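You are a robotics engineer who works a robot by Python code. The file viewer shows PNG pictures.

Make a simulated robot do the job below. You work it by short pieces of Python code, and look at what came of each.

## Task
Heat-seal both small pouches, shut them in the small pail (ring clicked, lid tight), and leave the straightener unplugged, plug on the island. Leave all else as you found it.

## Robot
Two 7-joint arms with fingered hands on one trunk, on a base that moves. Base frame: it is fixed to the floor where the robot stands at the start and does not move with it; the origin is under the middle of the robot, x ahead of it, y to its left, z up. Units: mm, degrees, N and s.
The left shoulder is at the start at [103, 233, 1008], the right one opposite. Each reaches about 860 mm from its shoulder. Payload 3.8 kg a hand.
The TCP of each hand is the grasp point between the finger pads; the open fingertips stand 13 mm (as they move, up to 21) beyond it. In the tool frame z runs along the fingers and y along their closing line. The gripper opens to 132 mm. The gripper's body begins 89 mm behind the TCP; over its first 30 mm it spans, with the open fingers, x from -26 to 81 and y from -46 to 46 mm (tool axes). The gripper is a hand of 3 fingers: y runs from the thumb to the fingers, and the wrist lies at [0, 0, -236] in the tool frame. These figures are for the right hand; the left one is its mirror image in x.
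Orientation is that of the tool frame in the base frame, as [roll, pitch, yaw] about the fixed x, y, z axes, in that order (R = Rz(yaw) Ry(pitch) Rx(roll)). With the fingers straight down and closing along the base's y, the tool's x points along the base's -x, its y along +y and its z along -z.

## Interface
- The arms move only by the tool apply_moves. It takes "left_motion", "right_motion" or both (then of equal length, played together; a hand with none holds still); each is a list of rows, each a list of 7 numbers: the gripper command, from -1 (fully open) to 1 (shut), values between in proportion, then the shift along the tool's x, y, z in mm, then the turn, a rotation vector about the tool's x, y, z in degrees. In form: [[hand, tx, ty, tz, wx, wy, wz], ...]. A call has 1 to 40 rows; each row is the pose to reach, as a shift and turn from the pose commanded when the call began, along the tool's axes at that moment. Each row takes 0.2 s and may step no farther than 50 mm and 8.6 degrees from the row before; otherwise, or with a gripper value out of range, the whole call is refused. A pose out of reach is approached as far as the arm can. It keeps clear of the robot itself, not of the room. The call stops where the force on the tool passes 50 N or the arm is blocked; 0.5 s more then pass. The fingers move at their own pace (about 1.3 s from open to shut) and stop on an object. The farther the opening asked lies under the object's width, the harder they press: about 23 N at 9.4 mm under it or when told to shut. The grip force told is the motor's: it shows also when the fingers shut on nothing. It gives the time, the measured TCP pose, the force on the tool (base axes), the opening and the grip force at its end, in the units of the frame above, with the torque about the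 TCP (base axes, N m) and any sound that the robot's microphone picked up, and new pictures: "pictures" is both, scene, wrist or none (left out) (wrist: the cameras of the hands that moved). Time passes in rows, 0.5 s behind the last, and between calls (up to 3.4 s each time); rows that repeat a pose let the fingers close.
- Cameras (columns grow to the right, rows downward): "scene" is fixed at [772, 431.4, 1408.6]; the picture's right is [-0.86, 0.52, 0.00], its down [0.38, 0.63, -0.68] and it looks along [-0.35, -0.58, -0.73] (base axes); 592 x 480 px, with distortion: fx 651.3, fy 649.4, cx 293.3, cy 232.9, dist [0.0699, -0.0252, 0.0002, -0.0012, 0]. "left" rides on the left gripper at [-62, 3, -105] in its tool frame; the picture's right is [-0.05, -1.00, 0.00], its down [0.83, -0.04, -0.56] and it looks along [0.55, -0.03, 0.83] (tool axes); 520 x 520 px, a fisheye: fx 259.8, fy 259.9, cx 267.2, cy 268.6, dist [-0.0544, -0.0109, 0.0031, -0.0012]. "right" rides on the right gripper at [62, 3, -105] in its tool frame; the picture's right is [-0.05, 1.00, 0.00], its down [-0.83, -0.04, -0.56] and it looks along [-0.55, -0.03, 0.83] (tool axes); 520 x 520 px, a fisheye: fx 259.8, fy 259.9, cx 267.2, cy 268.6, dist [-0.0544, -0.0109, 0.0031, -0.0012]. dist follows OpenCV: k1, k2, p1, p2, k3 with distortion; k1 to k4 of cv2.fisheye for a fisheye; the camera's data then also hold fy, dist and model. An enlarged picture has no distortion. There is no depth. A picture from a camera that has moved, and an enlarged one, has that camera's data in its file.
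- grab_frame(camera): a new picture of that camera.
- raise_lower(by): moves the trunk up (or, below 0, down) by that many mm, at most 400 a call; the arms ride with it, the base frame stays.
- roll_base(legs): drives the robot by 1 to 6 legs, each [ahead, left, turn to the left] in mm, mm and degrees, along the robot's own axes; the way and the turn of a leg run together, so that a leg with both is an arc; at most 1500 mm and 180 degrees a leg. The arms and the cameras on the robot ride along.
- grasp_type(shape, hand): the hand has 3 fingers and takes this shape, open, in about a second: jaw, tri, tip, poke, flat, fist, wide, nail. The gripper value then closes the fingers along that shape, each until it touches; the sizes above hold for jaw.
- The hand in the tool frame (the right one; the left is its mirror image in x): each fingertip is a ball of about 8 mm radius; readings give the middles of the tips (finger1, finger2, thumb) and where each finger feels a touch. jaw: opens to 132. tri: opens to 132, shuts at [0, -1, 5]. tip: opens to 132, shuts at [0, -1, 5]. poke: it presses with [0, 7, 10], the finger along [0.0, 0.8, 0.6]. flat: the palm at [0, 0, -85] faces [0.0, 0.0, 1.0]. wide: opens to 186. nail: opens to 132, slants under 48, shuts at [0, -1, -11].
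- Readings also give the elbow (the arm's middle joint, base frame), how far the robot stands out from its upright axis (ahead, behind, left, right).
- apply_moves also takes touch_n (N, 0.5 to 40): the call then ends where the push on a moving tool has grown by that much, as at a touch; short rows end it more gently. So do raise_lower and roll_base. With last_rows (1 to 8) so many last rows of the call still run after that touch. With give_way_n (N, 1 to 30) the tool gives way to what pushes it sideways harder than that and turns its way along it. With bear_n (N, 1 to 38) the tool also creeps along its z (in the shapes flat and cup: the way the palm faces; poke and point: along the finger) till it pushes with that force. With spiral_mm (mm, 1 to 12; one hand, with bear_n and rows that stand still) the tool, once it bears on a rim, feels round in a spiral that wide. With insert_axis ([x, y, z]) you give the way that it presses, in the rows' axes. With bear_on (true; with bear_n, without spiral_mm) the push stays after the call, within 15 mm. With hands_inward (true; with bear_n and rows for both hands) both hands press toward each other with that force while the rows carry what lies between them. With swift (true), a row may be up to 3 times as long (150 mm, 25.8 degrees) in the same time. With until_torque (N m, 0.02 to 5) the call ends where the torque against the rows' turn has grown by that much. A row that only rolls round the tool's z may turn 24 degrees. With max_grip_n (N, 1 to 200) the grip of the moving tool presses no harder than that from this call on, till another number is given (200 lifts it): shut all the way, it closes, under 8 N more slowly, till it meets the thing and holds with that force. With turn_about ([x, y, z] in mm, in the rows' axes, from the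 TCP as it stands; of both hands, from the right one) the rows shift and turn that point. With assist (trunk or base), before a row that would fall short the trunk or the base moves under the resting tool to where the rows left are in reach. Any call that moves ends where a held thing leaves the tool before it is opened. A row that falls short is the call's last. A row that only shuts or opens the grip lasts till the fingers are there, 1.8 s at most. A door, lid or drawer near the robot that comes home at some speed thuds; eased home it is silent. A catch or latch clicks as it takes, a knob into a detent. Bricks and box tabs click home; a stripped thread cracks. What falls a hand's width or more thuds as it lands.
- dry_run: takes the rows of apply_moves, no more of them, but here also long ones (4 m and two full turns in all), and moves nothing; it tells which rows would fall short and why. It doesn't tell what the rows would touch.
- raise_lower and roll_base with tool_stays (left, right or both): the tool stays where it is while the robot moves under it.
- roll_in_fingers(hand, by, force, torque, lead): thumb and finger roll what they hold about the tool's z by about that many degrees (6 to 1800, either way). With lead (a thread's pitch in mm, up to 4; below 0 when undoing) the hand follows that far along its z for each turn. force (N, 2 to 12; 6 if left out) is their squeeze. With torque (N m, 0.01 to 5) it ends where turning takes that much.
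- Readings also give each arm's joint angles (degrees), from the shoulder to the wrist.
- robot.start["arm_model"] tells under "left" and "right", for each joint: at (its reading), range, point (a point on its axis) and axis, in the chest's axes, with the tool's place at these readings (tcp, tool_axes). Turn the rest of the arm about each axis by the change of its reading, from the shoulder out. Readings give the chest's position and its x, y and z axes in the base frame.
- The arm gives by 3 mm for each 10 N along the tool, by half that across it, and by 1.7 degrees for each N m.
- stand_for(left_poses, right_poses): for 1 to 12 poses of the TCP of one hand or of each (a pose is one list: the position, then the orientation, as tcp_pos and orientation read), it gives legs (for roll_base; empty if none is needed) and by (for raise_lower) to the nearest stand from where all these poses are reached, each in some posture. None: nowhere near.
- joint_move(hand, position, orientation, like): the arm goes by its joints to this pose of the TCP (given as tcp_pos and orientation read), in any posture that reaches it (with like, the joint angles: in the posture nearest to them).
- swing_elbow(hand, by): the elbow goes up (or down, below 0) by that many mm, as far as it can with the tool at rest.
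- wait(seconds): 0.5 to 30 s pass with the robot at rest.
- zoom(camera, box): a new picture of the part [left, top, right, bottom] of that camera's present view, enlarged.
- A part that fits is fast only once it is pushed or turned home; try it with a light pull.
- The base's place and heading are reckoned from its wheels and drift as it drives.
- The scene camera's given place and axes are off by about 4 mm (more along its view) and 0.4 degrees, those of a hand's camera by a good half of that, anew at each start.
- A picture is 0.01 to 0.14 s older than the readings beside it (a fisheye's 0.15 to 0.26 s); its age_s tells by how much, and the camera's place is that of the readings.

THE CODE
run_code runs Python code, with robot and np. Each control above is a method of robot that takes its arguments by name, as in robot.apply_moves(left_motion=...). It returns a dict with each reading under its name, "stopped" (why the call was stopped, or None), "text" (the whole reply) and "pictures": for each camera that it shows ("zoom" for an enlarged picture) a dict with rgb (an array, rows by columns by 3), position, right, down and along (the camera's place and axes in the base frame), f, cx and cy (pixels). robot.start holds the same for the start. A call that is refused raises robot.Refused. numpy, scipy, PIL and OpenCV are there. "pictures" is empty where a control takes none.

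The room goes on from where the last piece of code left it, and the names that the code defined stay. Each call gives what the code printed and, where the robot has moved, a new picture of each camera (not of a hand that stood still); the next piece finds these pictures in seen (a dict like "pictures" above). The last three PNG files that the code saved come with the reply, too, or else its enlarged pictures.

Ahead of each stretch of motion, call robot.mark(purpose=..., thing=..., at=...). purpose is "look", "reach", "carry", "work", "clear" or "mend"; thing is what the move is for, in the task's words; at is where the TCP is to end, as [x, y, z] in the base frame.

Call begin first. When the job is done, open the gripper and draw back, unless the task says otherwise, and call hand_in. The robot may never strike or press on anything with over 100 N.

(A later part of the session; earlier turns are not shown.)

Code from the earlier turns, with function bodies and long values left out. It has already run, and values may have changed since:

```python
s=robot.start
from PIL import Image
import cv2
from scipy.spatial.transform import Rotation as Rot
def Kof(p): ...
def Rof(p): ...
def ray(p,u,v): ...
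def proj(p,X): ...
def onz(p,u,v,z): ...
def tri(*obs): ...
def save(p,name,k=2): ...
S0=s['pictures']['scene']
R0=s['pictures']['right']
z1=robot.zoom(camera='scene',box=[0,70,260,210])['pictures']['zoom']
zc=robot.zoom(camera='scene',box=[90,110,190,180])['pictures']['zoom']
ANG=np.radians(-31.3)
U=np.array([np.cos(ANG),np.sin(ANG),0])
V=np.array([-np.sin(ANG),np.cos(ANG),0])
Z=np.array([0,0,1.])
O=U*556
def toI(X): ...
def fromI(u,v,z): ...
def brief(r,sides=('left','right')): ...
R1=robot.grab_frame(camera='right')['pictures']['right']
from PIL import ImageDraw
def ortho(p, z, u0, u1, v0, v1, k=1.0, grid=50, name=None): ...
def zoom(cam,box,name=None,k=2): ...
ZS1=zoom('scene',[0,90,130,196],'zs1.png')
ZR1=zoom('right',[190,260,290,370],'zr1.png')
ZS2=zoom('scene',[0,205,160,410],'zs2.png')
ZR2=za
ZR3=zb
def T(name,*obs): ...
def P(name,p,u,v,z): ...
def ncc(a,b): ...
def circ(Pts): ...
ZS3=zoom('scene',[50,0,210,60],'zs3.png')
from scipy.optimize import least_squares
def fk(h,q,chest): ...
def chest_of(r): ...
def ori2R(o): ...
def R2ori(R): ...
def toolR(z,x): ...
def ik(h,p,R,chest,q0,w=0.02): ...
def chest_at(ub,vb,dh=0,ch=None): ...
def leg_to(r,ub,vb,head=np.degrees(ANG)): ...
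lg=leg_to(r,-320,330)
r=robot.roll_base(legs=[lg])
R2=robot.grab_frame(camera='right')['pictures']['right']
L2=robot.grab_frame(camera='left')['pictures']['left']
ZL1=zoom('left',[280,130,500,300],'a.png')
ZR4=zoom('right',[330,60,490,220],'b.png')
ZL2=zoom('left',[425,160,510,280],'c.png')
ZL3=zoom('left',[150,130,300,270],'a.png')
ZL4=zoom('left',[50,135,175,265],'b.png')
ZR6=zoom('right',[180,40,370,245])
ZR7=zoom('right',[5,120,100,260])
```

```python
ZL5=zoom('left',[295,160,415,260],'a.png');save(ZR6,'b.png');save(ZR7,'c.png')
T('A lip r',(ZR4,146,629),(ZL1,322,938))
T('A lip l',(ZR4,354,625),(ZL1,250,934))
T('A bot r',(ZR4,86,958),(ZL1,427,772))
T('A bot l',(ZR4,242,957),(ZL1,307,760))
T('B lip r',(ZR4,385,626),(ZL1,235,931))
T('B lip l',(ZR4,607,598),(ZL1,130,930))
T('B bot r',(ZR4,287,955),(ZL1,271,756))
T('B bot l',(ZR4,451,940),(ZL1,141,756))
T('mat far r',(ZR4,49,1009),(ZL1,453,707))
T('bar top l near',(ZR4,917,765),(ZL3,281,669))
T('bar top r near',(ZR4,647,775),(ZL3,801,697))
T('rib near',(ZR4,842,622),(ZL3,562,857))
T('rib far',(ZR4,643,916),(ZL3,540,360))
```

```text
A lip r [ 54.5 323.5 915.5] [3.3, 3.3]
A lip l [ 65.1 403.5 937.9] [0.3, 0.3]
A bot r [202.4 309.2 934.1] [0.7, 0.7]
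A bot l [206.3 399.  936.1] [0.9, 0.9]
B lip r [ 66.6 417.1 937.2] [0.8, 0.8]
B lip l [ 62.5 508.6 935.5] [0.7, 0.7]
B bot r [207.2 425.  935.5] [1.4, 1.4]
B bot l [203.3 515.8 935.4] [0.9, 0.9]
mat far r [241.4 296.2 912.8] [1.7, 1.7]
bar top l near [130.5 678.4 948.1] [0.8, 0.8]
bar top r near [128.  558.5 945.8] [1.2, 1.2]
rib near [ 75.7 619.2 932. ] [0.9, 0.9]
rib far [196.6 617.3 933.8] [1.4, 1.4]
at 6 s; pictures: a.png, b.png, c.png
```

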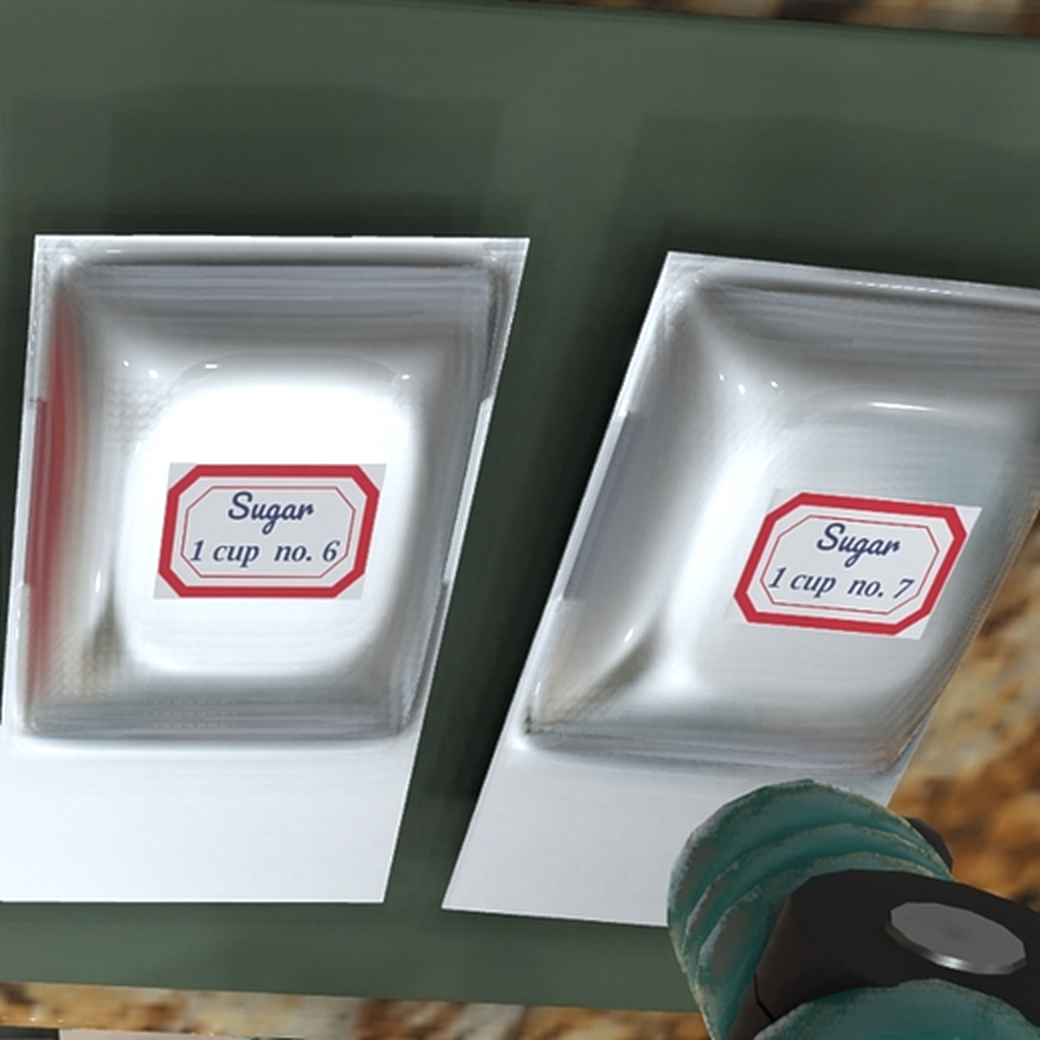

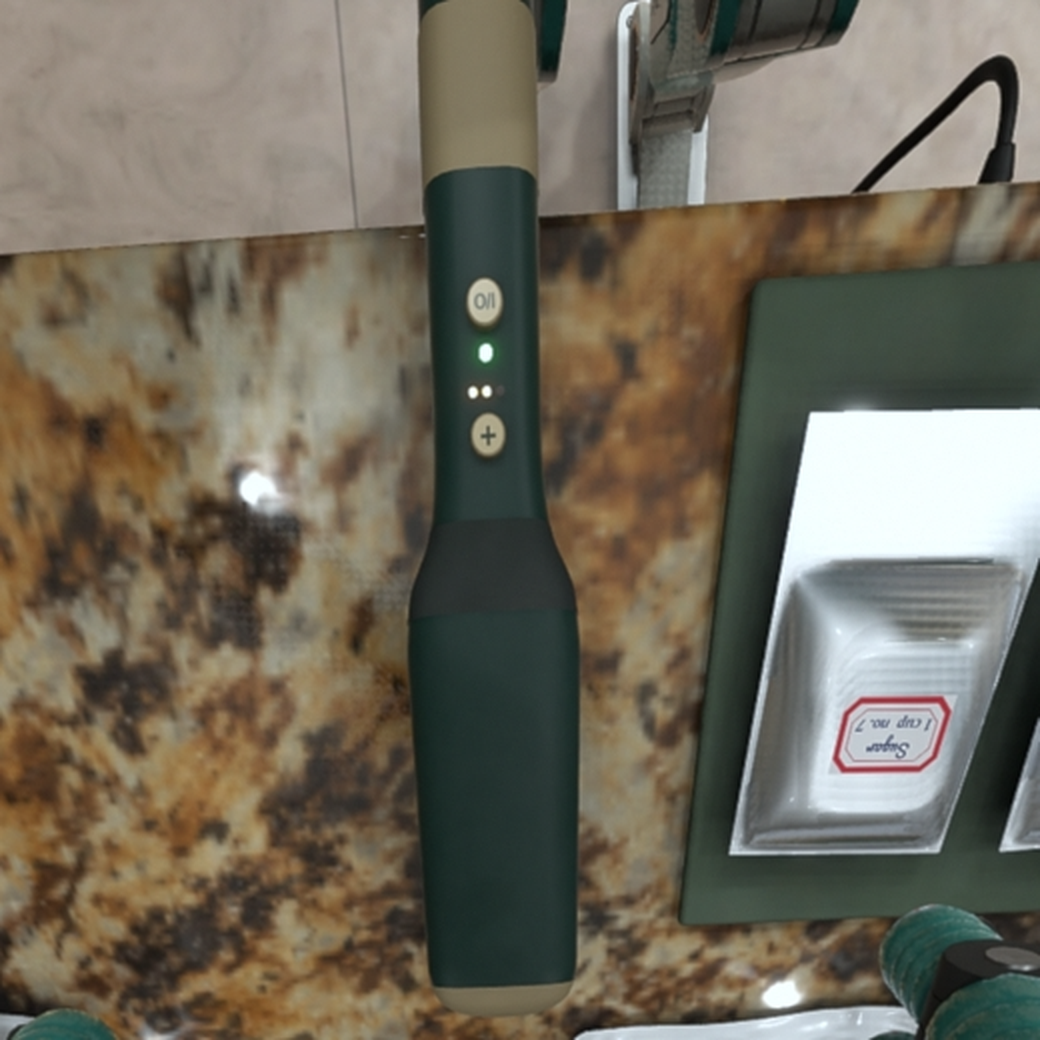

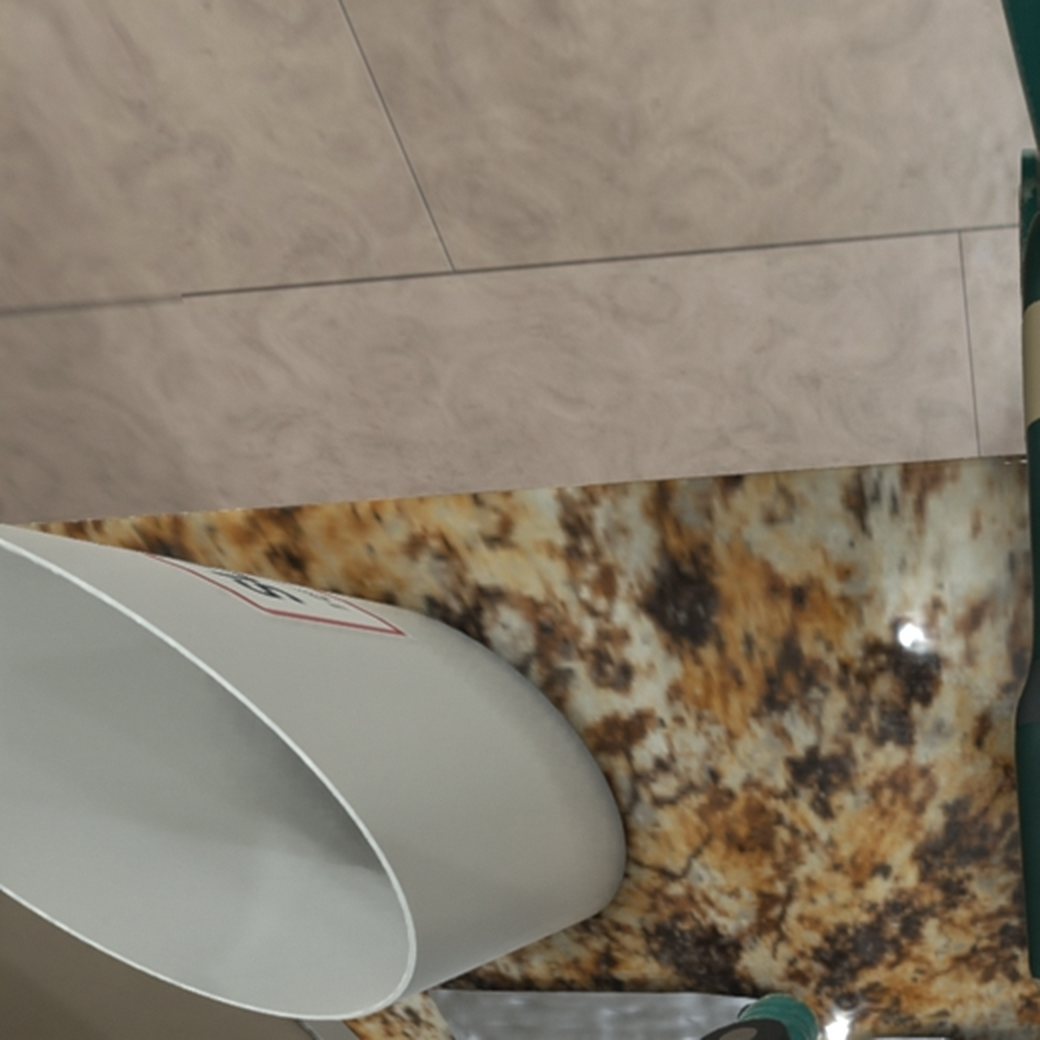

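```python
VIEWS={}
def reg(name,p,cam,ep): VIEWS[name]=dict(p=p,cam=cam,ep=ep)
for n,p,c,e in [('S0',S0,'s',0),('z1',z1,'s',0),('ZS1',ZS1,'s',0),('ZS2',ZS2,'s',0),('ZS3',ZS3,'s',0),('zc',zc,'s',0),('R0',R0,'r',0),('R1',R1,'r',0),('ZR1',ZR1,'r',0),('ZR2',ZR2,'r',0),('ZR3',ZR3,'r',0),
  ('R2',R2,'r',1),('ZR4',ZR4,'r',1),('ZR6',ZR6,'r',1),('ZR7',ZR7,'r',1),('L2',L2,'l',1),('ZL1',ZL1,'l',1),('ZL2',ZL2,'l',1),('ZL3',ZL3,'l',1),('ZL4',ZL4,'l',1),('ZL5',ZL5,'l',1)]: reg(n,p,c,e)
def patch(p,u,v,z,half,k=2):
    a=np.arange(-half,half+1e-6,1/k);VV,UU=np.meshgrid(v+a,u+a)
    q=proj(p,(O+UU[...,None]*U+VV[...,None]*V+Z*z).reshape(-1,3)).reshape(*UU.shape,2).astype(np.float32)
    H,W=p['rgb'].shape[:2]
    if q.min()<0 or q[...,0].max()>W-1 or q[...,1].max()>H-1: return None
    g=cv2.remap(cv2.cvtColor(p['rgb'],cv2.COLOR_RGB2GRAY),q[...,0],q[...,1],cv2.INTER_CUBIC).astype(np.float32)
    return cv2.GaussianBlur(g,(0,0),1.5)
def stone_tracks(ref,others,pts,z=910,half=14,srch=10,thr=0.85,k=2,get=lambda n:VIEWS[n]['p']):
    out=[]
    for u,v in pts:
        t=patch(get(ref),u,v,z,half,k)
        if t is None or t.std()<10: continue
        ob=[(ref,*proj(get(ref),fromI(u,v,z))[0])]
        for n in others:
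            g=patch(get(n),u,v,z,half+srch,k)
            if g is None: continue
            m=cv2.matchTemplate(g,t,cv2.TM_CCOEFF_NORMED);_,mx,_,(x,y)=cv2.minMaxLoc(m)
            if mx<thr or x in(0,m.shape[1]-1) or y in (0,m.shape[0]-1): continue
            dx=.5*(m[y,x-1]-m[y,x+1])/(m[y,x-1]-2*m[y,x]+m[y,x+1]);dy=.5*(m[y-1,x]-m[y+1,x])/(m[y-1,x]-2*m[y,x]+m[y+1,x])
            ob.append((n,*proj(get(n),fromI(u+(y+dy)/k-srch,v+(x+dx)/k-srch,z))[0]))
        if len(ob)>1: out.append(dict(obs=ob,plane=True,X=fromI(u,v,z)))
    return out
pts=[(u,v) for u in range(25,280,30) for v in range(-50,160,30)]+[(u,272) for u in range(25,280,25)]+[(268,v) for v in range(290,600,25)]
TR=stone_tracks('R2',['S0','z1','ZS3','R0','R1','ZR1','ZR3','L2','ZL2','ZR6','ZR7'],pts)
from collections import Counter
print(len(TR),Counter(o[0] for t in TR for o in t['obs']))
MAN={}
def man(name,*obs): MAN.setdefault(name,dict(obs=[],plane=False))['obs']+= [(n,u/2,v/2) for n,u,v in obs]
man('A lip r',('ZS2',579,80),('ZR2',352,277),('ZR6',808,410))
man('A lip l',('ZS2',474,419),('ZR2',553,380),('ZR4',354,625),('ZL5',442,908))
man('B lip r',('ZS2',452,476),('ZR2',584,394),('ZR4',385,626),('ZL5',384,902))
man('B lip l',('ZS2',362,907),('ZR2',774,470),('ZR4',607,598),('ZL1',130,930))
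man('A bot r',('ZR2',133,518),('ZR6',729,855),('ZL1',427,772))
man('A bot l',('ZR2',318,594),('ZR6',940,853),('ZL5',668,251))
man('B bot r',('ZR2',369,616),('ZR4',287,955),('ZL5',530,238))
man('B bot l',('ZR4',451,940),('ZL5',35,235))
man('+',('ZS1',1075,360),('ZR1',733,197),('R0',513,795),('ZR6',488,435),('ZL2',187,877))
man('green',('zc',564,354),('ZR1',790,90),('R0',535,767),('ZR6',485,352),('ZL2',152,905))
man('plate near l',('ZS1',655,764),('ZL2',127,707))
man('plate far r',('ZR1',245,610),('ZL2',448,392))
man('label A nl',('ZS2',80,237),('ZR2',368,528),('ZR6',958,695),('ZL5',724,626))
man('label A nr',('ZS2',143,87),('ZR2',284,489),('ZL5',920,639))
PAR=dict(s=np.zeros(6),r=np.zeros(6),l=np.zeros(6),ep={0:np.zeros(3),1:np.zeros(3)},z0=910.);CUR=1
def corr_pose(p,cam,ep,par):
    e=par[cam];R=Rof(p);pos=np.array(p['position'])+R@e[:3];R=R@Rot.from_rotvec(np.radians(e[3:])).as_matrix()
    d=par['ep'][ep];c=fromI(100,200,0);Rz=Rot.from_euler('z',d[2],degrees=True).as_matrix()
    return Rz@(pos-c)+c+U*d[0]+V*d[1],Rz@R
def cor(p,cam,ep=None):
    pos,R=corr_pose(p,cam,(0 if cam=='s' else CUR) if ep is None else ep,PAR);q=dict(p);q.update(position=pos,right=R[:,0],down=R[:,1],along=R[:,2]);return q
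def CV(n): v=VIEWS[n];return cor(v['p'],v['cam'],v['ep'])
def BA(tracks,verbose=True):
    global PAR
    names=sorted({o[0] for t in tracks for o in t['obs']});ni={n:i for i,n in enumerate(names)}
    ti=[];vi=[];dc=[]
    for i,t in enumerate(tracks):
        for n,u,v in t['obs']:
            p=VIEWS[n]['p'];ti.append(i);vi.append(ni[n]);dc.append(Rof(p).T@ray(p,u,v)[1])
    ti=np.array(ti);vi=np.array(vi);dc=np.array(dc);pl=np.array([t['plane'] for t in tracks])
    eps=[e for e in sorted({v['ep'] for v in VIEWS.values()}) if e!=CUR]
    def unpack(x):
        par=dict(s=x[0:6],r=x[6:12],l=x[12:18],z0=x[18],ep={CUR:np.zeros(3)})
        for j,e in enumerate(eps): par['ep'][e]=x[19+3*j:22+3*j]
        return par
    def solve(par):
        ps=[corr_pose(VIEWS[n]['p'],VIEWS[n]['cam'],VIEWS[n]['ep'],par) for n in names]
        o=np.array([a for a,b in ps])[vi];d=np.einsum('nij,nj->ni',np.array([b for a,b in ps])[vi],dc)
        M=np.eye(3)-d[:,:,None]*d[:,None,:];A=np.zeros((len(tracks),3,3));b=np.zeros((len(tracks),3))
        np.add.at(A,ti,M);np.add.at(b,ti,np.einsum('nij,nj->ni',M,o))
        A[pl,2,2]+=1e3;b[pl,2]+=1e3*par['z0'];X=np.linalg.solve(A,b[...,None])[...,0]
        return X,np.einsum('nij,nj->ni',M,X[ti]-o)
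    wt=np.where(pl[ti],0.6,1.3)[:,None]
    def f(x):
        par=unpack(x);X,res=solve(par)
        return np.r_[(res*wt).ravel(),x[0:3]/3.5,x[3:6]/.35,x[6:9]/1.6,x[9:12]/.2,x[12:15]/1.6,x[15:18]/.2,np.concatenate([par['ep'][e]/[10,10,1] for e in eps])]
    x0=np.r_[PAR['s'],PAR['r'],PAR['l'],PAR['z0'],np.concatenate([PAR['ep'].get(e,np.zeros(3)) for e in eps])]
    o=least_squares(f,x0,loss='soft_l1');PAR=unpack(o.x);X,res=solve(PAR)
    for t,x in zip(tracks,X): t['X']=x
    if verbose:
        with np.printoptions(precision=2): print(PAR)
        e=np.linalg.norm(res,axis=1);print({n:round(float(np.median(e[vi==i])),2) for n,i in ni.items()})
BA(TR+list(MAN.values()))
for k,t in MAN.items(): print(k,toI(t['X']))
```

```text
81 Counter({'R2': 81, 'ZR7': 63, 'L2': 55, 'R1': 53, 'ZR6': 47, 'S0': 46, 'z1': 45, 'ZL2': 44, 'ZR3': 35, 'R0': 28, 'ZS3': 27, 'ZR1': 3})
{'s': array([-1.94, -0.26, -0.6 ,  0.  ,  0.43, -0.06]), 'r': array([-0.48,  3.76,  0.63,  0.95, -0.13, -0.01]), 'l': array([-1.03,  1.56,  5.12, -0.14,  0.18,  0.18]), 'z0': np.float64(905.7664648071756), 'ep': {1: array([0., 0., 0.]), 0: array([-2.37,  0.47, -0.46])}}
{'L2': 0.59, 'R0': 1.43, 'R1': 0.37, 'R2': 0.55, 'S0': 0.5, 'ZL1': 0.93, 'ZL2': 0.48, 'ZL5': 0.64, 'ZR1': 0.86, 'ZR2': 0.68, 'ZR3': 0.84, 'ZR4': 0.29, 'ZR6': 0.38, 'ZR7': 0.37, 'ZS1': 0.53, 'ZS2': 0.43, 'ZS3': 0.37, 'z1': 0.32, 'zc': 0.39}
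A lip r [ 58.  315.1 935.9]
A lip l [ 62.6 405.5 935.8]
B lip r [ 63.5 419.3 935.9]
B lip l [ 59.9 509.4 935.7]
A bot r [199.  309.3 934.1]
A bot l [203.  398.8 935.2]
B bot r [203.9 424.7 935.5]
B bot l [200.6 514.7 935.7]
+ [ 63.3 208.9 968.4]
green [ 44.6 209.2 962.7]
plate near l [117.3 232.7 926.8]
plate far r [234.4 182.2 925.7]
label A nl [140.6 376.1 956.1]
label A nr [138.5 337.  956.4]
at 6 s; pictures: none, as the robot has not moved
```

```python
from scipy.interpolate import PchipInterpolator
from scipy.spatial.transform import Slerp
G={'left':-1.,'right':-1.}
def gw(w): return float(np.clip(1-w/66,-1,1))
def pose(h,rr=None):
    rr=rr or r; return np.array(rr[h+'_tcp_pos'],float),ori2R(rr[h+'_orientation'])
def dense(h,wps,start=None,blend=35):
    p0,Rs=start or pose(h);Ps=[p0];Rl=[Rs];gs=[G[h]]
    for w in wps:
        Ps.append(np.array(w[0],float));Rl.append(Rl[-1] if len(w)<2 or w[1] is None else w[1]);gs.append(gs[-1] if len(w)<3 or w[2] is None else w[2])
    Rr=Rot.from_matrix(np.array(Rl));L=[0]
    for i in range(1,len(Ps)): L.append(L[-1]+max(np.linalg.norm(Ps[i]-Ps[i-1]),np.degrees((Rr[i]*Rr[i-1].inv()).magnitude())*5.2,1e-3))
    L=np.array(L);Ps=np.array(Ps);sl=Slerp(L,Rr)
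    def at(sv):
        b=min(blend,sv,L[-1]-sv);ss=np.clip(sv+np.linspace(-b,b,9),0,L[-1])
        return np.array([np.interp(ss,L,Ps[:,k]).mean() for k in range(3)]),sl(ss).mean().as_matrix(),float(np.interp(sv,L,gs))
    return at,L[-1],(p0,Rs)
def prof(n,e0=0.25,e1=0.35):
    t=(np.arange(n)+.5)/n;v=np.minimum(1,np.minimum(0.3+0.7*t/max(e0,1e-6),0.2+0.8*(1-t)/max(e1,1e-6)));c=np.cumsum(v);return c/c[-1],v.max()/c[-1]
def rows_for(step=42,n=None,blend=35,e0=.25,e1=.35,**hands):
    D={h:dense(h,w,blend=blend) for h,w in hands.items() if w}
    Lm=max(d[1] for d in D.values())
    if n is None:
        n=1
        while prof(n,e0,e1)[1]*Lm>step: n+=1
    out={}
    for h,(at,L,(p0,Rs)) in D.items():
        rows=[]
        for f in prof(n,e0,e1)[0]:
            p,Rr,g=at(min(f*L,L));rows.append([g]+[float(x) for x in Rs.T@(p-p0)]+[float(x) for x in np.degrees(Rot.from_matrix(Rs.T@Rr).as_rotvec())])
        out[h+'_motion']=rows
    return out
def run(rows,show=True,**kw):
    global r
    r=robot.apply_moves(**rows,**kw)
    for h in G:
        if h+'_motion' in rows: G[h]=rows[h+'_motion'][-1][0]
    if show:
        brief(r,[h for h in G if h+'_motion' in rows])
        for ln in r['text'].splitlines():
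            if any(k in ln.lower() for k in ('sound','short','touch','heard','mean','sank','went')): print('  >',ln)
    return r
def dry(rows): 
    t=robot.dry_run(**rows)['text'];print(len(next(iter(rows.values()))),'rows:',t);return t
def grab(cam): return robot.grab_frame(camera=cam)['pictures'][cam]
LEAN=np.radians(12)
def pouch_frame(lr,ll,br,bl):
    lip=(lr+ll)/2;bot=(br+bl)/2;a=lip-bot;a[2]=0;a/=np.linalg.norm(a);return bot,a
def grasp_R(a):   # a: world direction from the pouch's bottom to its lip
    z=-Z*np.cos(LEAN)-a*np.sin(LEAN);x=a*np.cos(LEAN)-Z*np.sin(LEAN);return np.stack([x,np.cross(z,x),z],1)
botA,aA=pouch_frame(*[MAN[k]['X'] for k in('A lip r','A lip l','A bot r','A bot l')])
RA=grasp_R(aA);gA=botA+aA*55;gA[2]=941
preA=gA-RA[:,2]*62-RA[:,1]*4.5
print(toI(gA),toI(preA))
rows=rows_for(right=[(preA+Z*45-V*45,RA,gw(104)),(preA,RA)]);dry(rows)
robot.mark(purpose='reach',thing='small pouch no. 7',at=[float(x) for x in gA])
run(rows);print(r['right_fingertips'])
R3=grab('right');save(R3,'a.png');ZL6=zoom('left',[300,150,440,290],'b.png')
```

```text
[146.1 356.5 941. ] [ 133.   352.6 1001.6]
7 rows: every row is in reach
right fingertips at the last pose, as now bent (base frame): [[804.0, 10.0, 995.0], [823.0, -3.0, 1000.0], [731.0, -120.0, 998.0]]
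t 8.1 stopped None
right I [ 134.   352.3 1002.2] pos [772.6, -57.4, 1002.2] ori [-179.8, 11.7, 146.1] F [-0.3, 0.2, -0.2] T [0.03, 0.01, -0.02] w 101.8 gf 0.0 
   q [97.6, 30.8, -70.2, 96.1, 81.9, -92.4, -2.7] elbow [  34.2   61.2 1216.1]
base [374.5, 155.0, -31.7] chest [362.2, 164.9, 1180.6] trunk [-478.0, 4.0]
[[12.5, 53.9, 7.3], [-12.2, 54.4, 7.4], [0.2, -52.8, 6.1]]
at 8 s; pictures: scene, right, a.png, b.png
```

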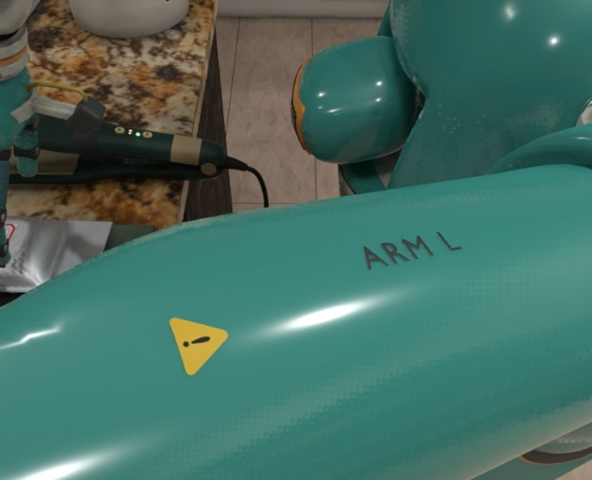

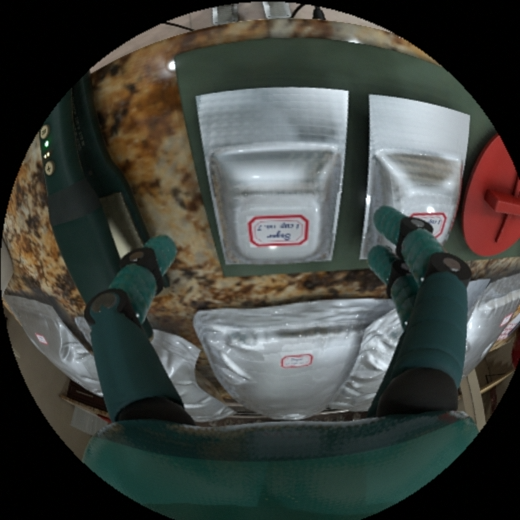

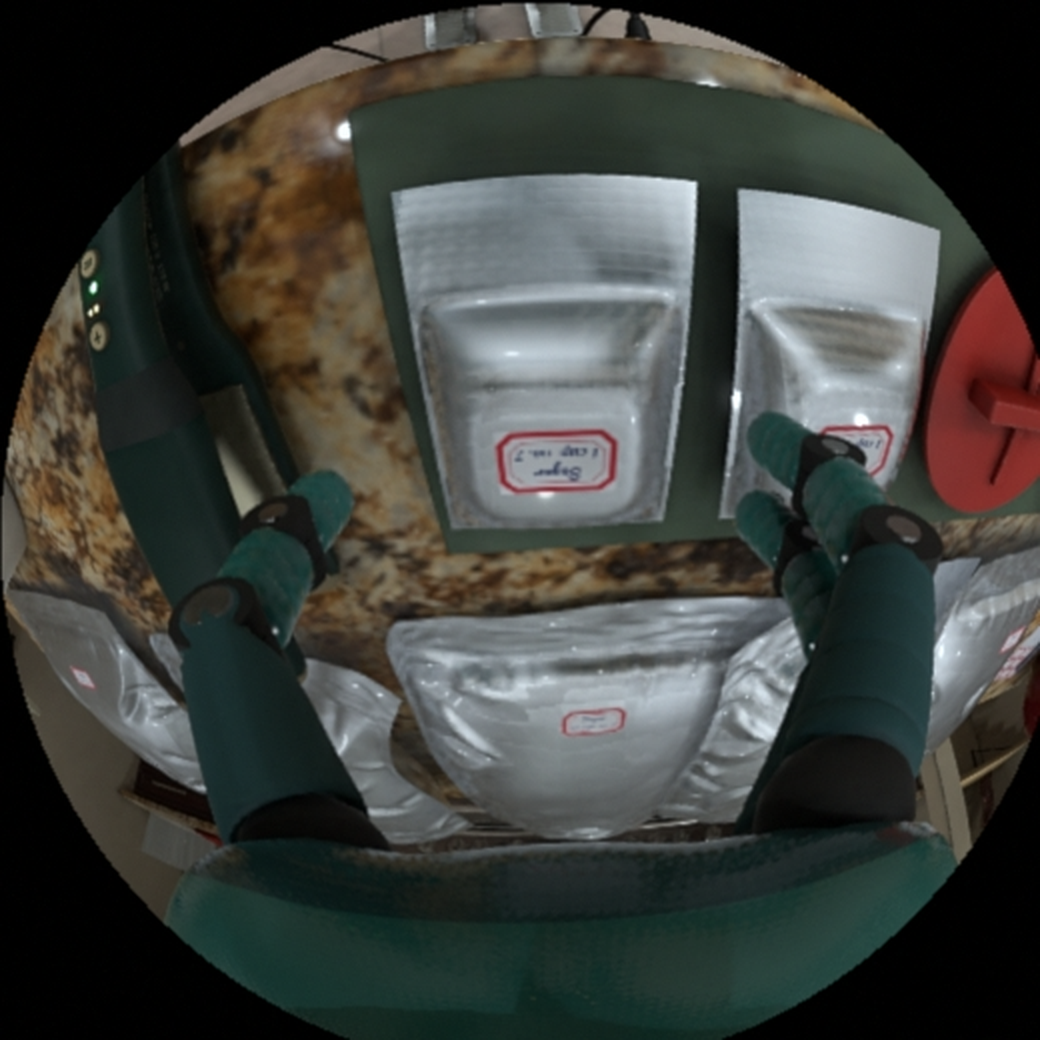

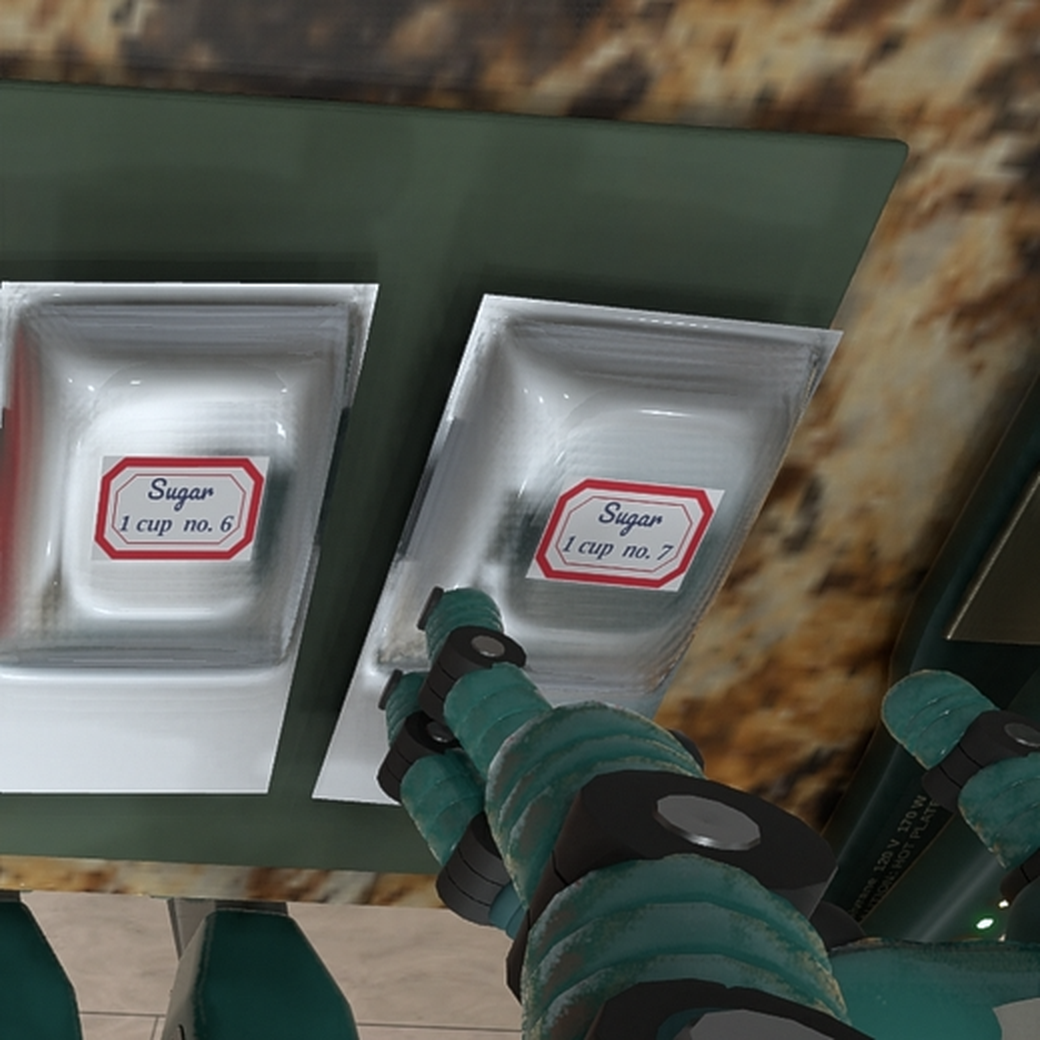

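```python
reg('R3',R3,'r',1);reg('ZL6',ZL6,'l',1)
ZR8=zoom('right',[170,60,400,290]);reg('ZR8',ZR8,'r',1)
def tips(h,rr=None):
    rr=rr or r;p,Rr=pose(h,rr);return np.array([p+Rr@np.array(t) for t in rr[h+'_fingertips']])
def overlay(p,name,pts=(),balls=(),lines=(),k=2,col=(255,255,0)):
    im=Image.fromarray(p['rgb']);im=im.resize((int(im.width*k),int(im.height*k)),Image.LANCZOS);d=ImageDraw.Draw(im)
    for X in pts:
        x,y=(proj(p,X)[0]+.5)*k;d.line([x-6,y,x+6,y],fill=col);d.line([x,y-6,x,y+6],fill=col)
    for X,rad in balls:
        w=X-p['position'];w/=np.linalg.norm(w);a=np.cross(w,[0.3,0.5,0.8]);a/=np.linalg.norm(a);b=np.cross(w,a)
        q=(proj(p,[X+rad*(a*np.cos(t)+b*np.sin(t)) for t in np.linspace(0,6.29,40)])+.5)*k;d.line([tuple(x) for x in q],fill=(255,0,255))
    for Ln in lines:
        q=(proj(p,Ln)+.5)*k
        for a,b in zip(q[:-1],q[1:]):
            if min(a.min(),b.min())>-900: d.line([tuple(a),tuple(b)],fill=col)
    im.save(name)
bl=[(t,8) for t in tips('right')]
overlay(CV('ZR8'),'a.png',[t['X'] for t in MAN.values()],bl)
overlay(CV('R3'),'b.png',[t['X'] for t in MAN.values()],bl)
overlay(CV('ZL6'),'c.png',[t['X'] for t in MAN.values()],bl)
```

```text
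at 8 s; pictures: a.png, b.png, c.png
```

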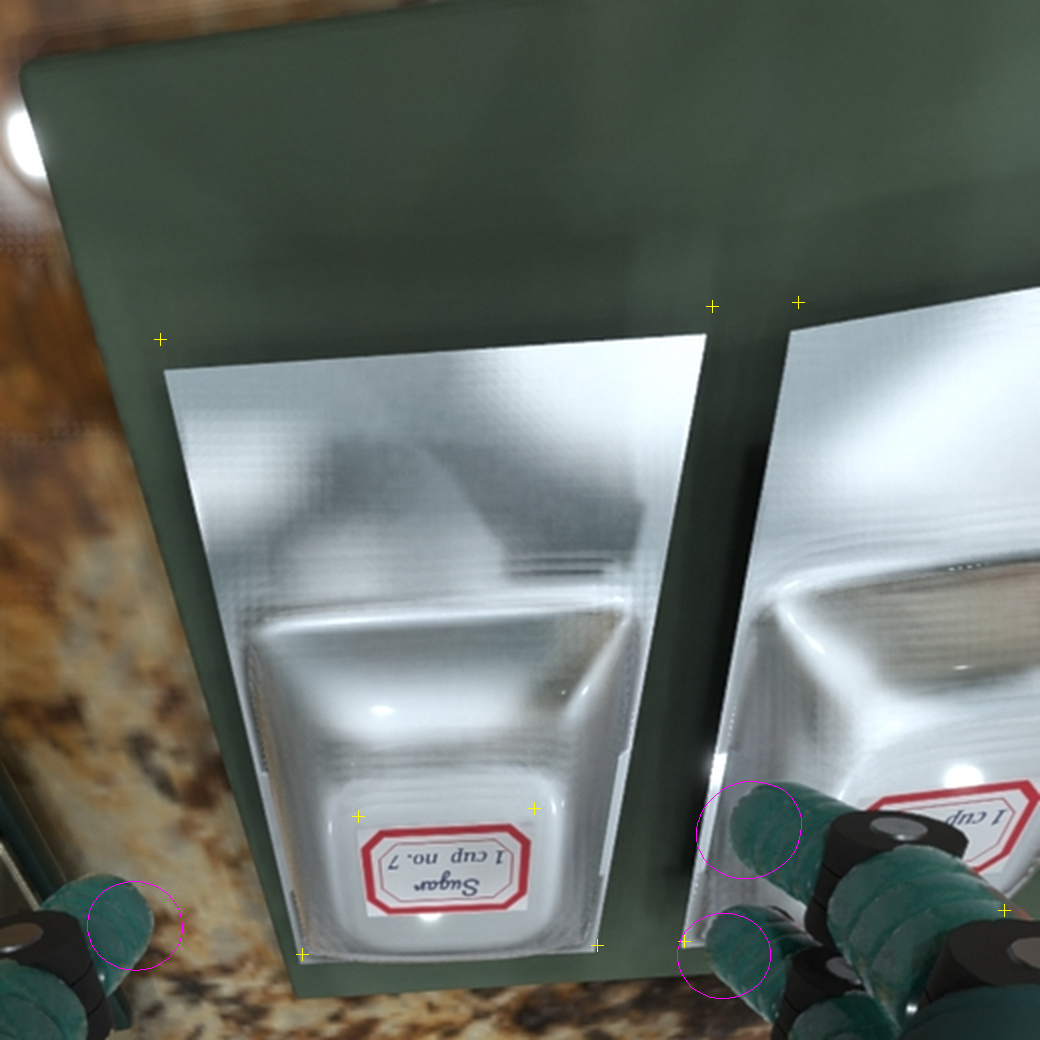

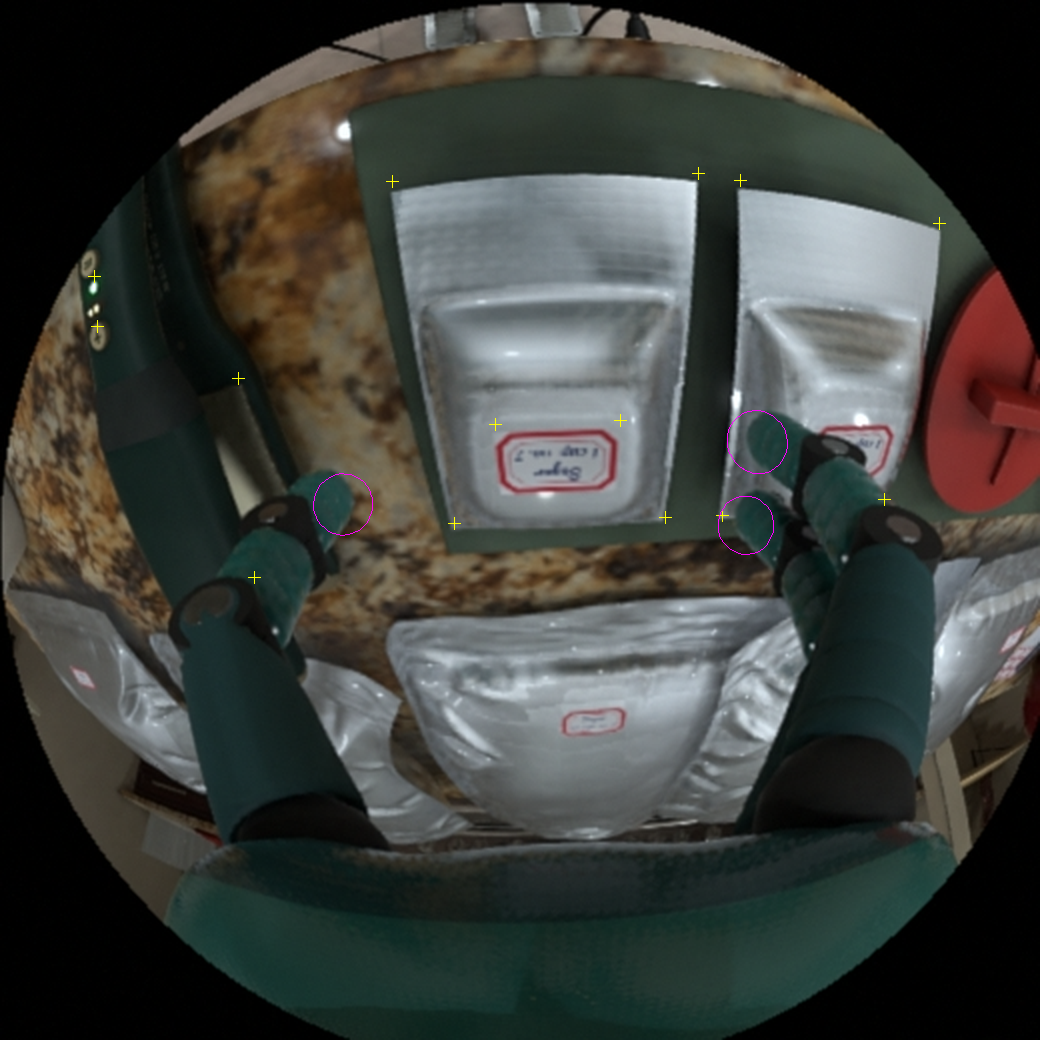

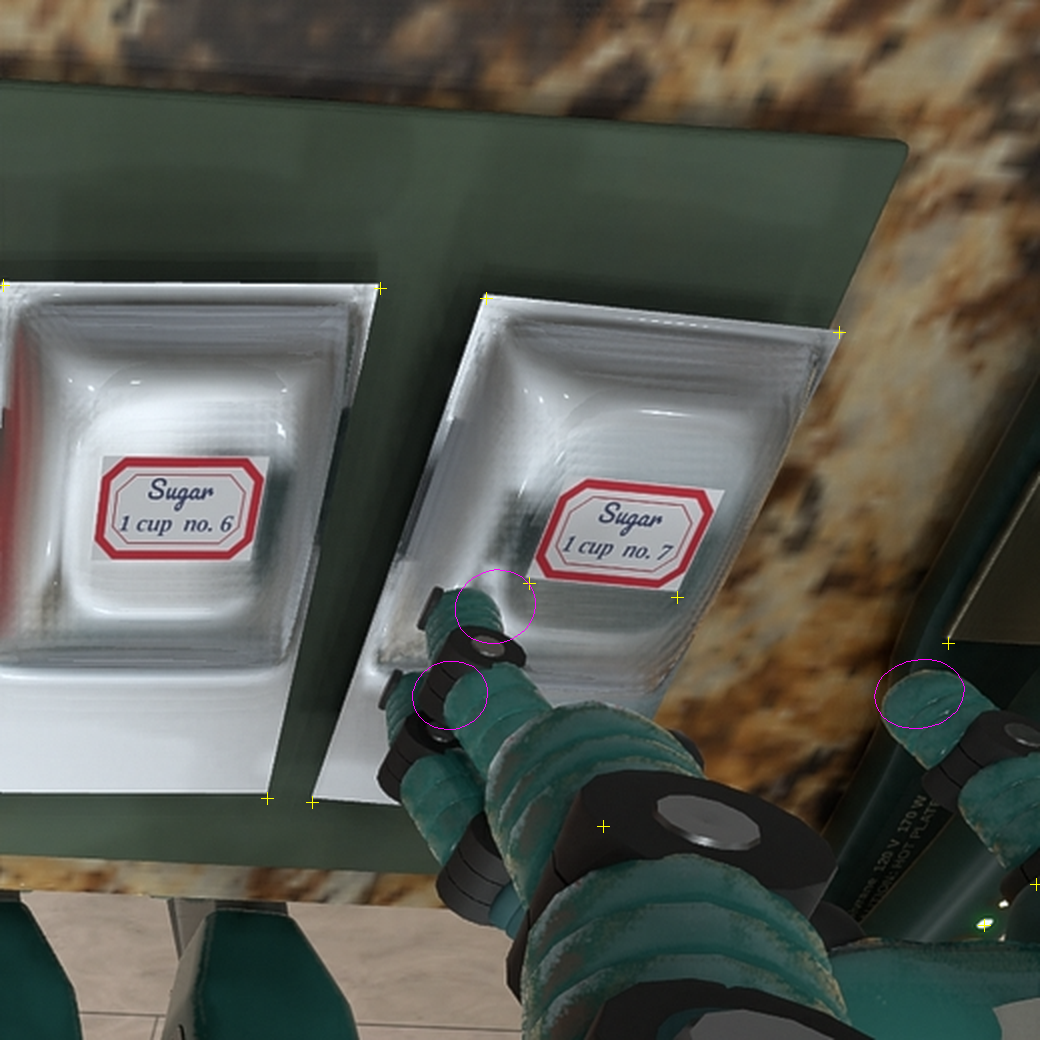

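```python
man('A lip r',('ZR8',164,370));man('A lip l',('ZR8',706,334),('ZL6',312,798));man('B lip r',('ZR8',791,331),('ZL6',269,793));man('B lip l',('R3',939,230))
man('A bot r',('ZR8',301,963),('ZL6',843,332));man('A bot l',('ZR8',594,951),('ZL6',484,294));man('B bot r',('ZR8',683,948),('ZL6',378,284))
man('+',('R3',98,335));man('green',('R3',93,287),('ZL6',985,923));man('plate near l',('R3',241,387),('ZL6',947,639))
man('label A nr',('ZR8',362,827),('ZL6',680,591))
man('mat near r',('ZS2',779,96),('ZR2',358,138),('ZR6',756,278),('ZR8',17,63))
man('mat far r',('ZR6',678,925),('ZL6',910,143),('ZR8',296,997),('ZR1',724,745))
TR+=stone_tracks('R2',['R3','ZL6','ZR6','L2','R1','S0'],[(u,275) for u in range(20,280,15)]+[(265,v) for v in range(290,460,15)],z=907,half=10,srch=8)
BA(TR+list(MAN.values()))
for k,t in MAN.items(): print(k,toI(t['X']))
print(toI(R3['position']),toI(pose('right')[0]+pose('right')[1]@[62,3,-105]))
```

```text
{'s': array([-10.01,  -2.31,  -3.22,   0.05,   0.88,   0.37]), 'r': array([ 0.29,  6.49, -2.62,  0.86, -0.45,  0.46]), 'l': array([ 0.38,  1.1 ,  0.31, -0.04, -0.05,  0.65]), 'z0': np.float64(910.737553065285), 'ep': {1: array([0., 0., 0.]), 0: array([-2.3 ,  2.52, -0.45])}}
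{'L2': 0.55, 'R0': 1.57, 'R1': 0.4, 'R2': 0.58, 'R3': 0.61, 'S0': 0.52, 'ZL1': 1.28, 'ZL2': 0.5, 'ZL5': 0.57, 'ZL6': 0.34, 'ZR1': 0.91, 'ZR2': 0.7, 'ZR3': 0.87, 'ZR4': 0.32, 'ZR6': 0.38, 'ZR7': 0.37, 'ZR8': 0.4, 'ZS1': 0.76, 'ZS2': 0.44, 'ZS3': 0.38, 'z1': 0.3, 'zc': 0.39}
A lip r [ 60.6 316.  940.8]
A lip l [ 66.1 406.2 940.6]
B lip r [ 67.1 419.9 940.7]
B lip l [ 64.2 510.  940.9]
A bot r [200.8 308.7 939.8]
A bot l [205.8 398.3 940.2]
B bot r [207.1 424.3 940.6]
B bot l [204.3 513.7 940.9]
+ [ 64.7 210.1 973.1]
green [ 46.2 210.4 967.5]
plate near l [119.3 234.1 932.3]
plate far r [234.9 181.8 931. ]
label A nl [143.3 376.3 961.1]
label A nr [141.2 337.3 961.3]
mat near r [ 23.8 299.7 917.9]
mat far r [239.9 295.  916.8]
[  51.1  357.5 1091.6] [  52.2  359.4 1092.4]
at 8 s; pictures: none, as the robot has not moved
```

```python
def tool_cam(p,h):
    # tool pose from a picture's reported camera pose (fixed mount)
    p0=s['pictures'][h];t0,T0=pose(h,s);Rc=T0.T@Rof(p0);pc=T0.T@(p0['position']-t0);Rt=Rof(p)@Rc.T;return p['position']-Rt@pc,Rt
t,Rt=tool_cam(R2,'right');bl=[(t+Rt@np.array(x),8) for x in [[12,74,5],[-12,74,5],[0,-75,4]]]
overlay(R2,'a.png',[],bl,k=4);overlay(CV('R2'),'b.png',[],bl,k=4)
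t,Rt=tool_cam(L2,'left');bl=[(t+Rt@np.array(x),8) for x in [[12,74,5],[-12,74,5],[0,-75,4]]]
overlay(L2,'c.png',[],bl,k=4)
im=Image.new('RGB',(1200,1200))
for i,f in enumerate(['a.png','b.png','c.png']):
    a=Image.open(f)
    im.paste(a.crop((300,750,900,1150)),(0,400*i));im.paste(a.crop((1350,750,1950,1150)),(600,400*i))
im.save('d.png')
import os
for f in ['a.png','b.png','c.png']: os.remove(f)
```

```text
at 8 s; pictures: d.png
```

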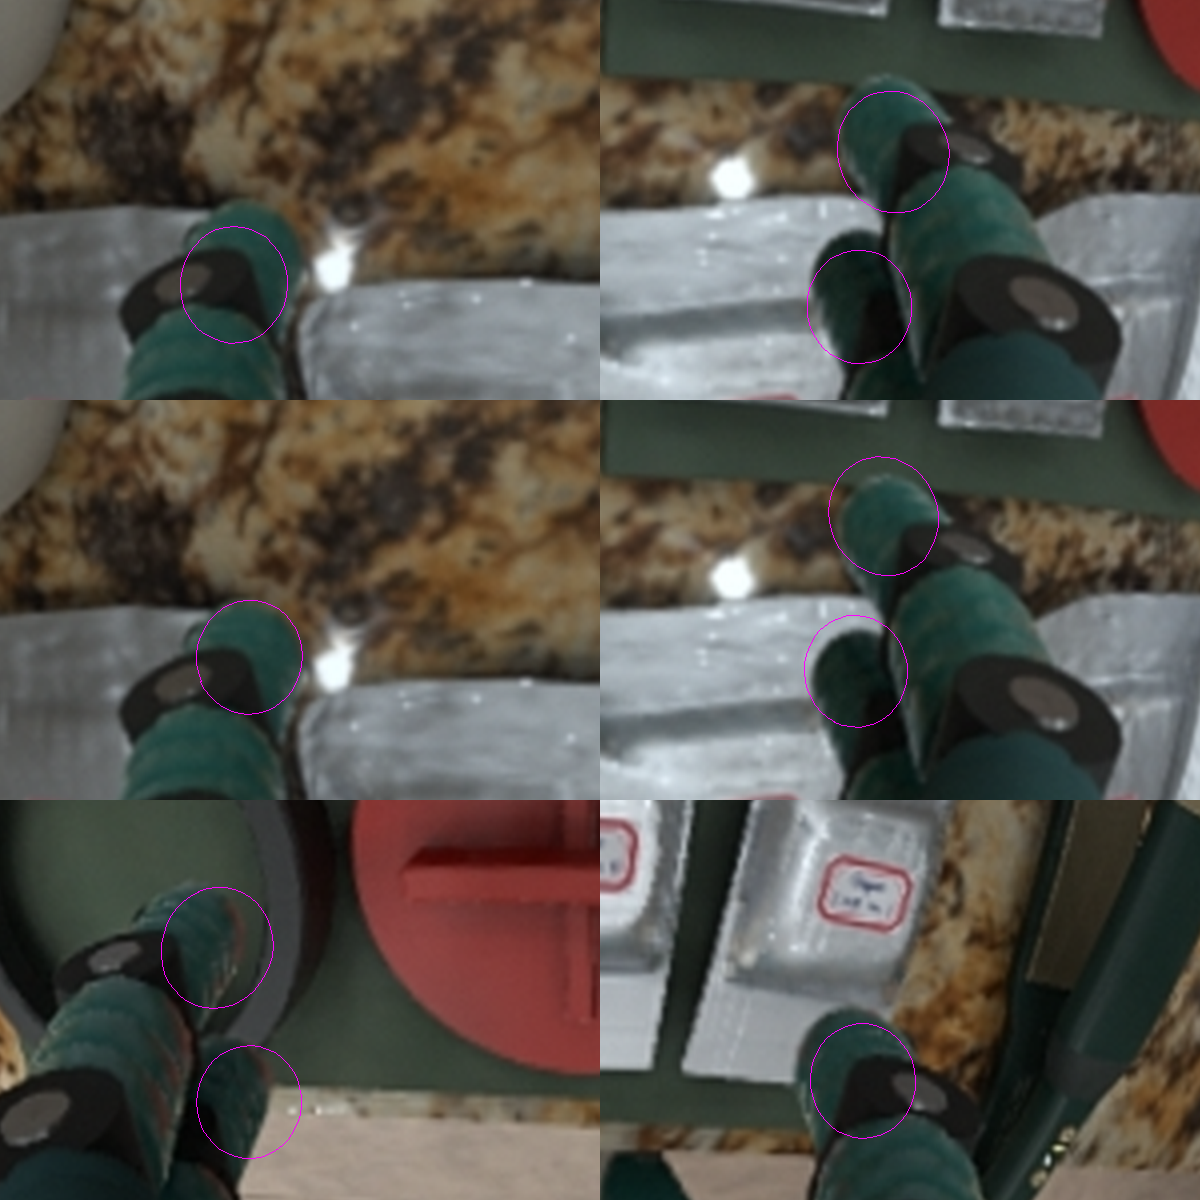

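```python
botA,aA=pouch_frame(*[MAN[k]['X'] for k in('A lip r','A lip l','A bot r','A bot l')])
RA=grasp_R(aA);gA=botA+aA*55;gA[2]=940;print(toI(gA))
robot.mark(purpose='reach',thing='small pouch no. 7',at=[float(x) for x in gA])
run(rows_for(step=12,blend=10,right=[(gA-RA[:,2]*25-RA[:,1]*5,RA),(gA-RA[:,1]*5,RA)]),touch_n=4)
print(r['right_fingertips'])
if r['stopped'] is None:
    rows=rows_for(n=2,right=[(gA,RA,gw(92))])
    rows['right_motion']+=[[1.]+rows['right_motion'][-1][1:]]
    run(rows,max_grip_n=15);print(r['text'])
save(grab('right'),'a.png');ZL7=zoom('left',[300,150,440,290],'b.png')
```

```text
[148.4 356.5 940. ]
t 11.0 stopped None
right I [147.8 350.9 940.4] pos [783.7, -65.8, 940.4] ori [179.6, 12.2, 145.6] F [-0.7, -0.8, 0.9] T [0.03, 0.05, 0.03] w 103.3 gf 0.0 
   q [92.2, 29.0, -73.9, 93.8, 75.4, -87.2, -3.4] elbow [  32.1   58.3 1181. ]
base [374.5, 155.0, -31.7] chest [362.0, 164.7, 1180.6] trunk [-478.0, 4.0]
  > right_touch: [[13.2, 68.8, -0.2], -, -]
[[11.7, 59.8, 6.3], [-12.1, 59.9, 5.0], [0.2, -61.4, 4.0]]
t 12.3 stopped None
right I [148.2 359.1 940.5] pos [788.3, -59.0, 940.5] ori [-179.9, 12.3, 145.7] F [-0.8, 0.0, -0.2] T [0.01, 0.03, 0.05] w 69.3 gf 14.4 
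   q [92.5, 27.6, -74.2, 92.6, 75.3, -87.5, -3.3] elbow [  32.    70.3 1181.2]
base [374.5, 155.0, -31.7] chest [362.3, 164.8, 1180.6] trunk [-478.0, 4.0]
  > right_touch: [[11.0, 46.1, -17.3], [-12.0, 42.1, -0.6], [-0.1, -37.3, 2.9]]
time_s: 12.3
left_tcp_pos: [932.2, 83.8, 1169.4]
left_orientation: [-179.8, 0.1, 148.5]
left_contact_force: [-0.1, -1.0, 0.4]
left_torque: [0.01, -0.01, 0.0]
left_width: 131.8
left_finger_force: 0.1
left_shape: jaw
left_fingertips: [[-12.1, 73.6, 4.9], [12.4, 73.7, 5.0], [0.5, -74.9, 3.2]]
left_joint angles: [101.6, 57.4, -58.0, 75.5, -81.4, 112.9, -46.3]
left_elbow: [833.7, 338.3, 1281.4]
right_tcp_pos: [788.3, -59.0, 940.5]
right_orientation: [-179.9, 12.3, 145.7]
right_contact_force: [-0.8, 0.0, -0.2]
right_torque: [0.01, 0.03, 0.05]
right_width: 69.3
right_finger_force: 14.4
right_shape: jaw
right_fingertips: [[11.9, 40.1, 5.1], [-12.7, 44.8, 5.3], [0.0, -42.6, 4.5]]
right_touch: [[11.0, 46.1, -17.3], [-12.0, 42.1, -0.6], [-0.1, -37.3, 2.9]]
right_joint angles: [92.5, 27.6, -74.2, 92.6, 75.3, -87.5, -3.3]
right_elbow: [538.9, -245.4, 1181.2]
right joints allow a turn about the tool's z of: [190.0, -170.0]
trunk travel left (down, up): [-478.0, 4.0]
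robot x, y, heading: [374.5, 155.0, -31.7]
stands out: [601.0, 280.0, 469.0, 325.0]
chest position: [362.3, 164.8, 1180.6]
chest axes: [[0.8445, -0.5174, -0.1382], [0.5224, 0.8527, 0.0], [0.1178, -0.0722, 0.9904]]
at 12 s; pictures: scene, right, a.png, b.png
```

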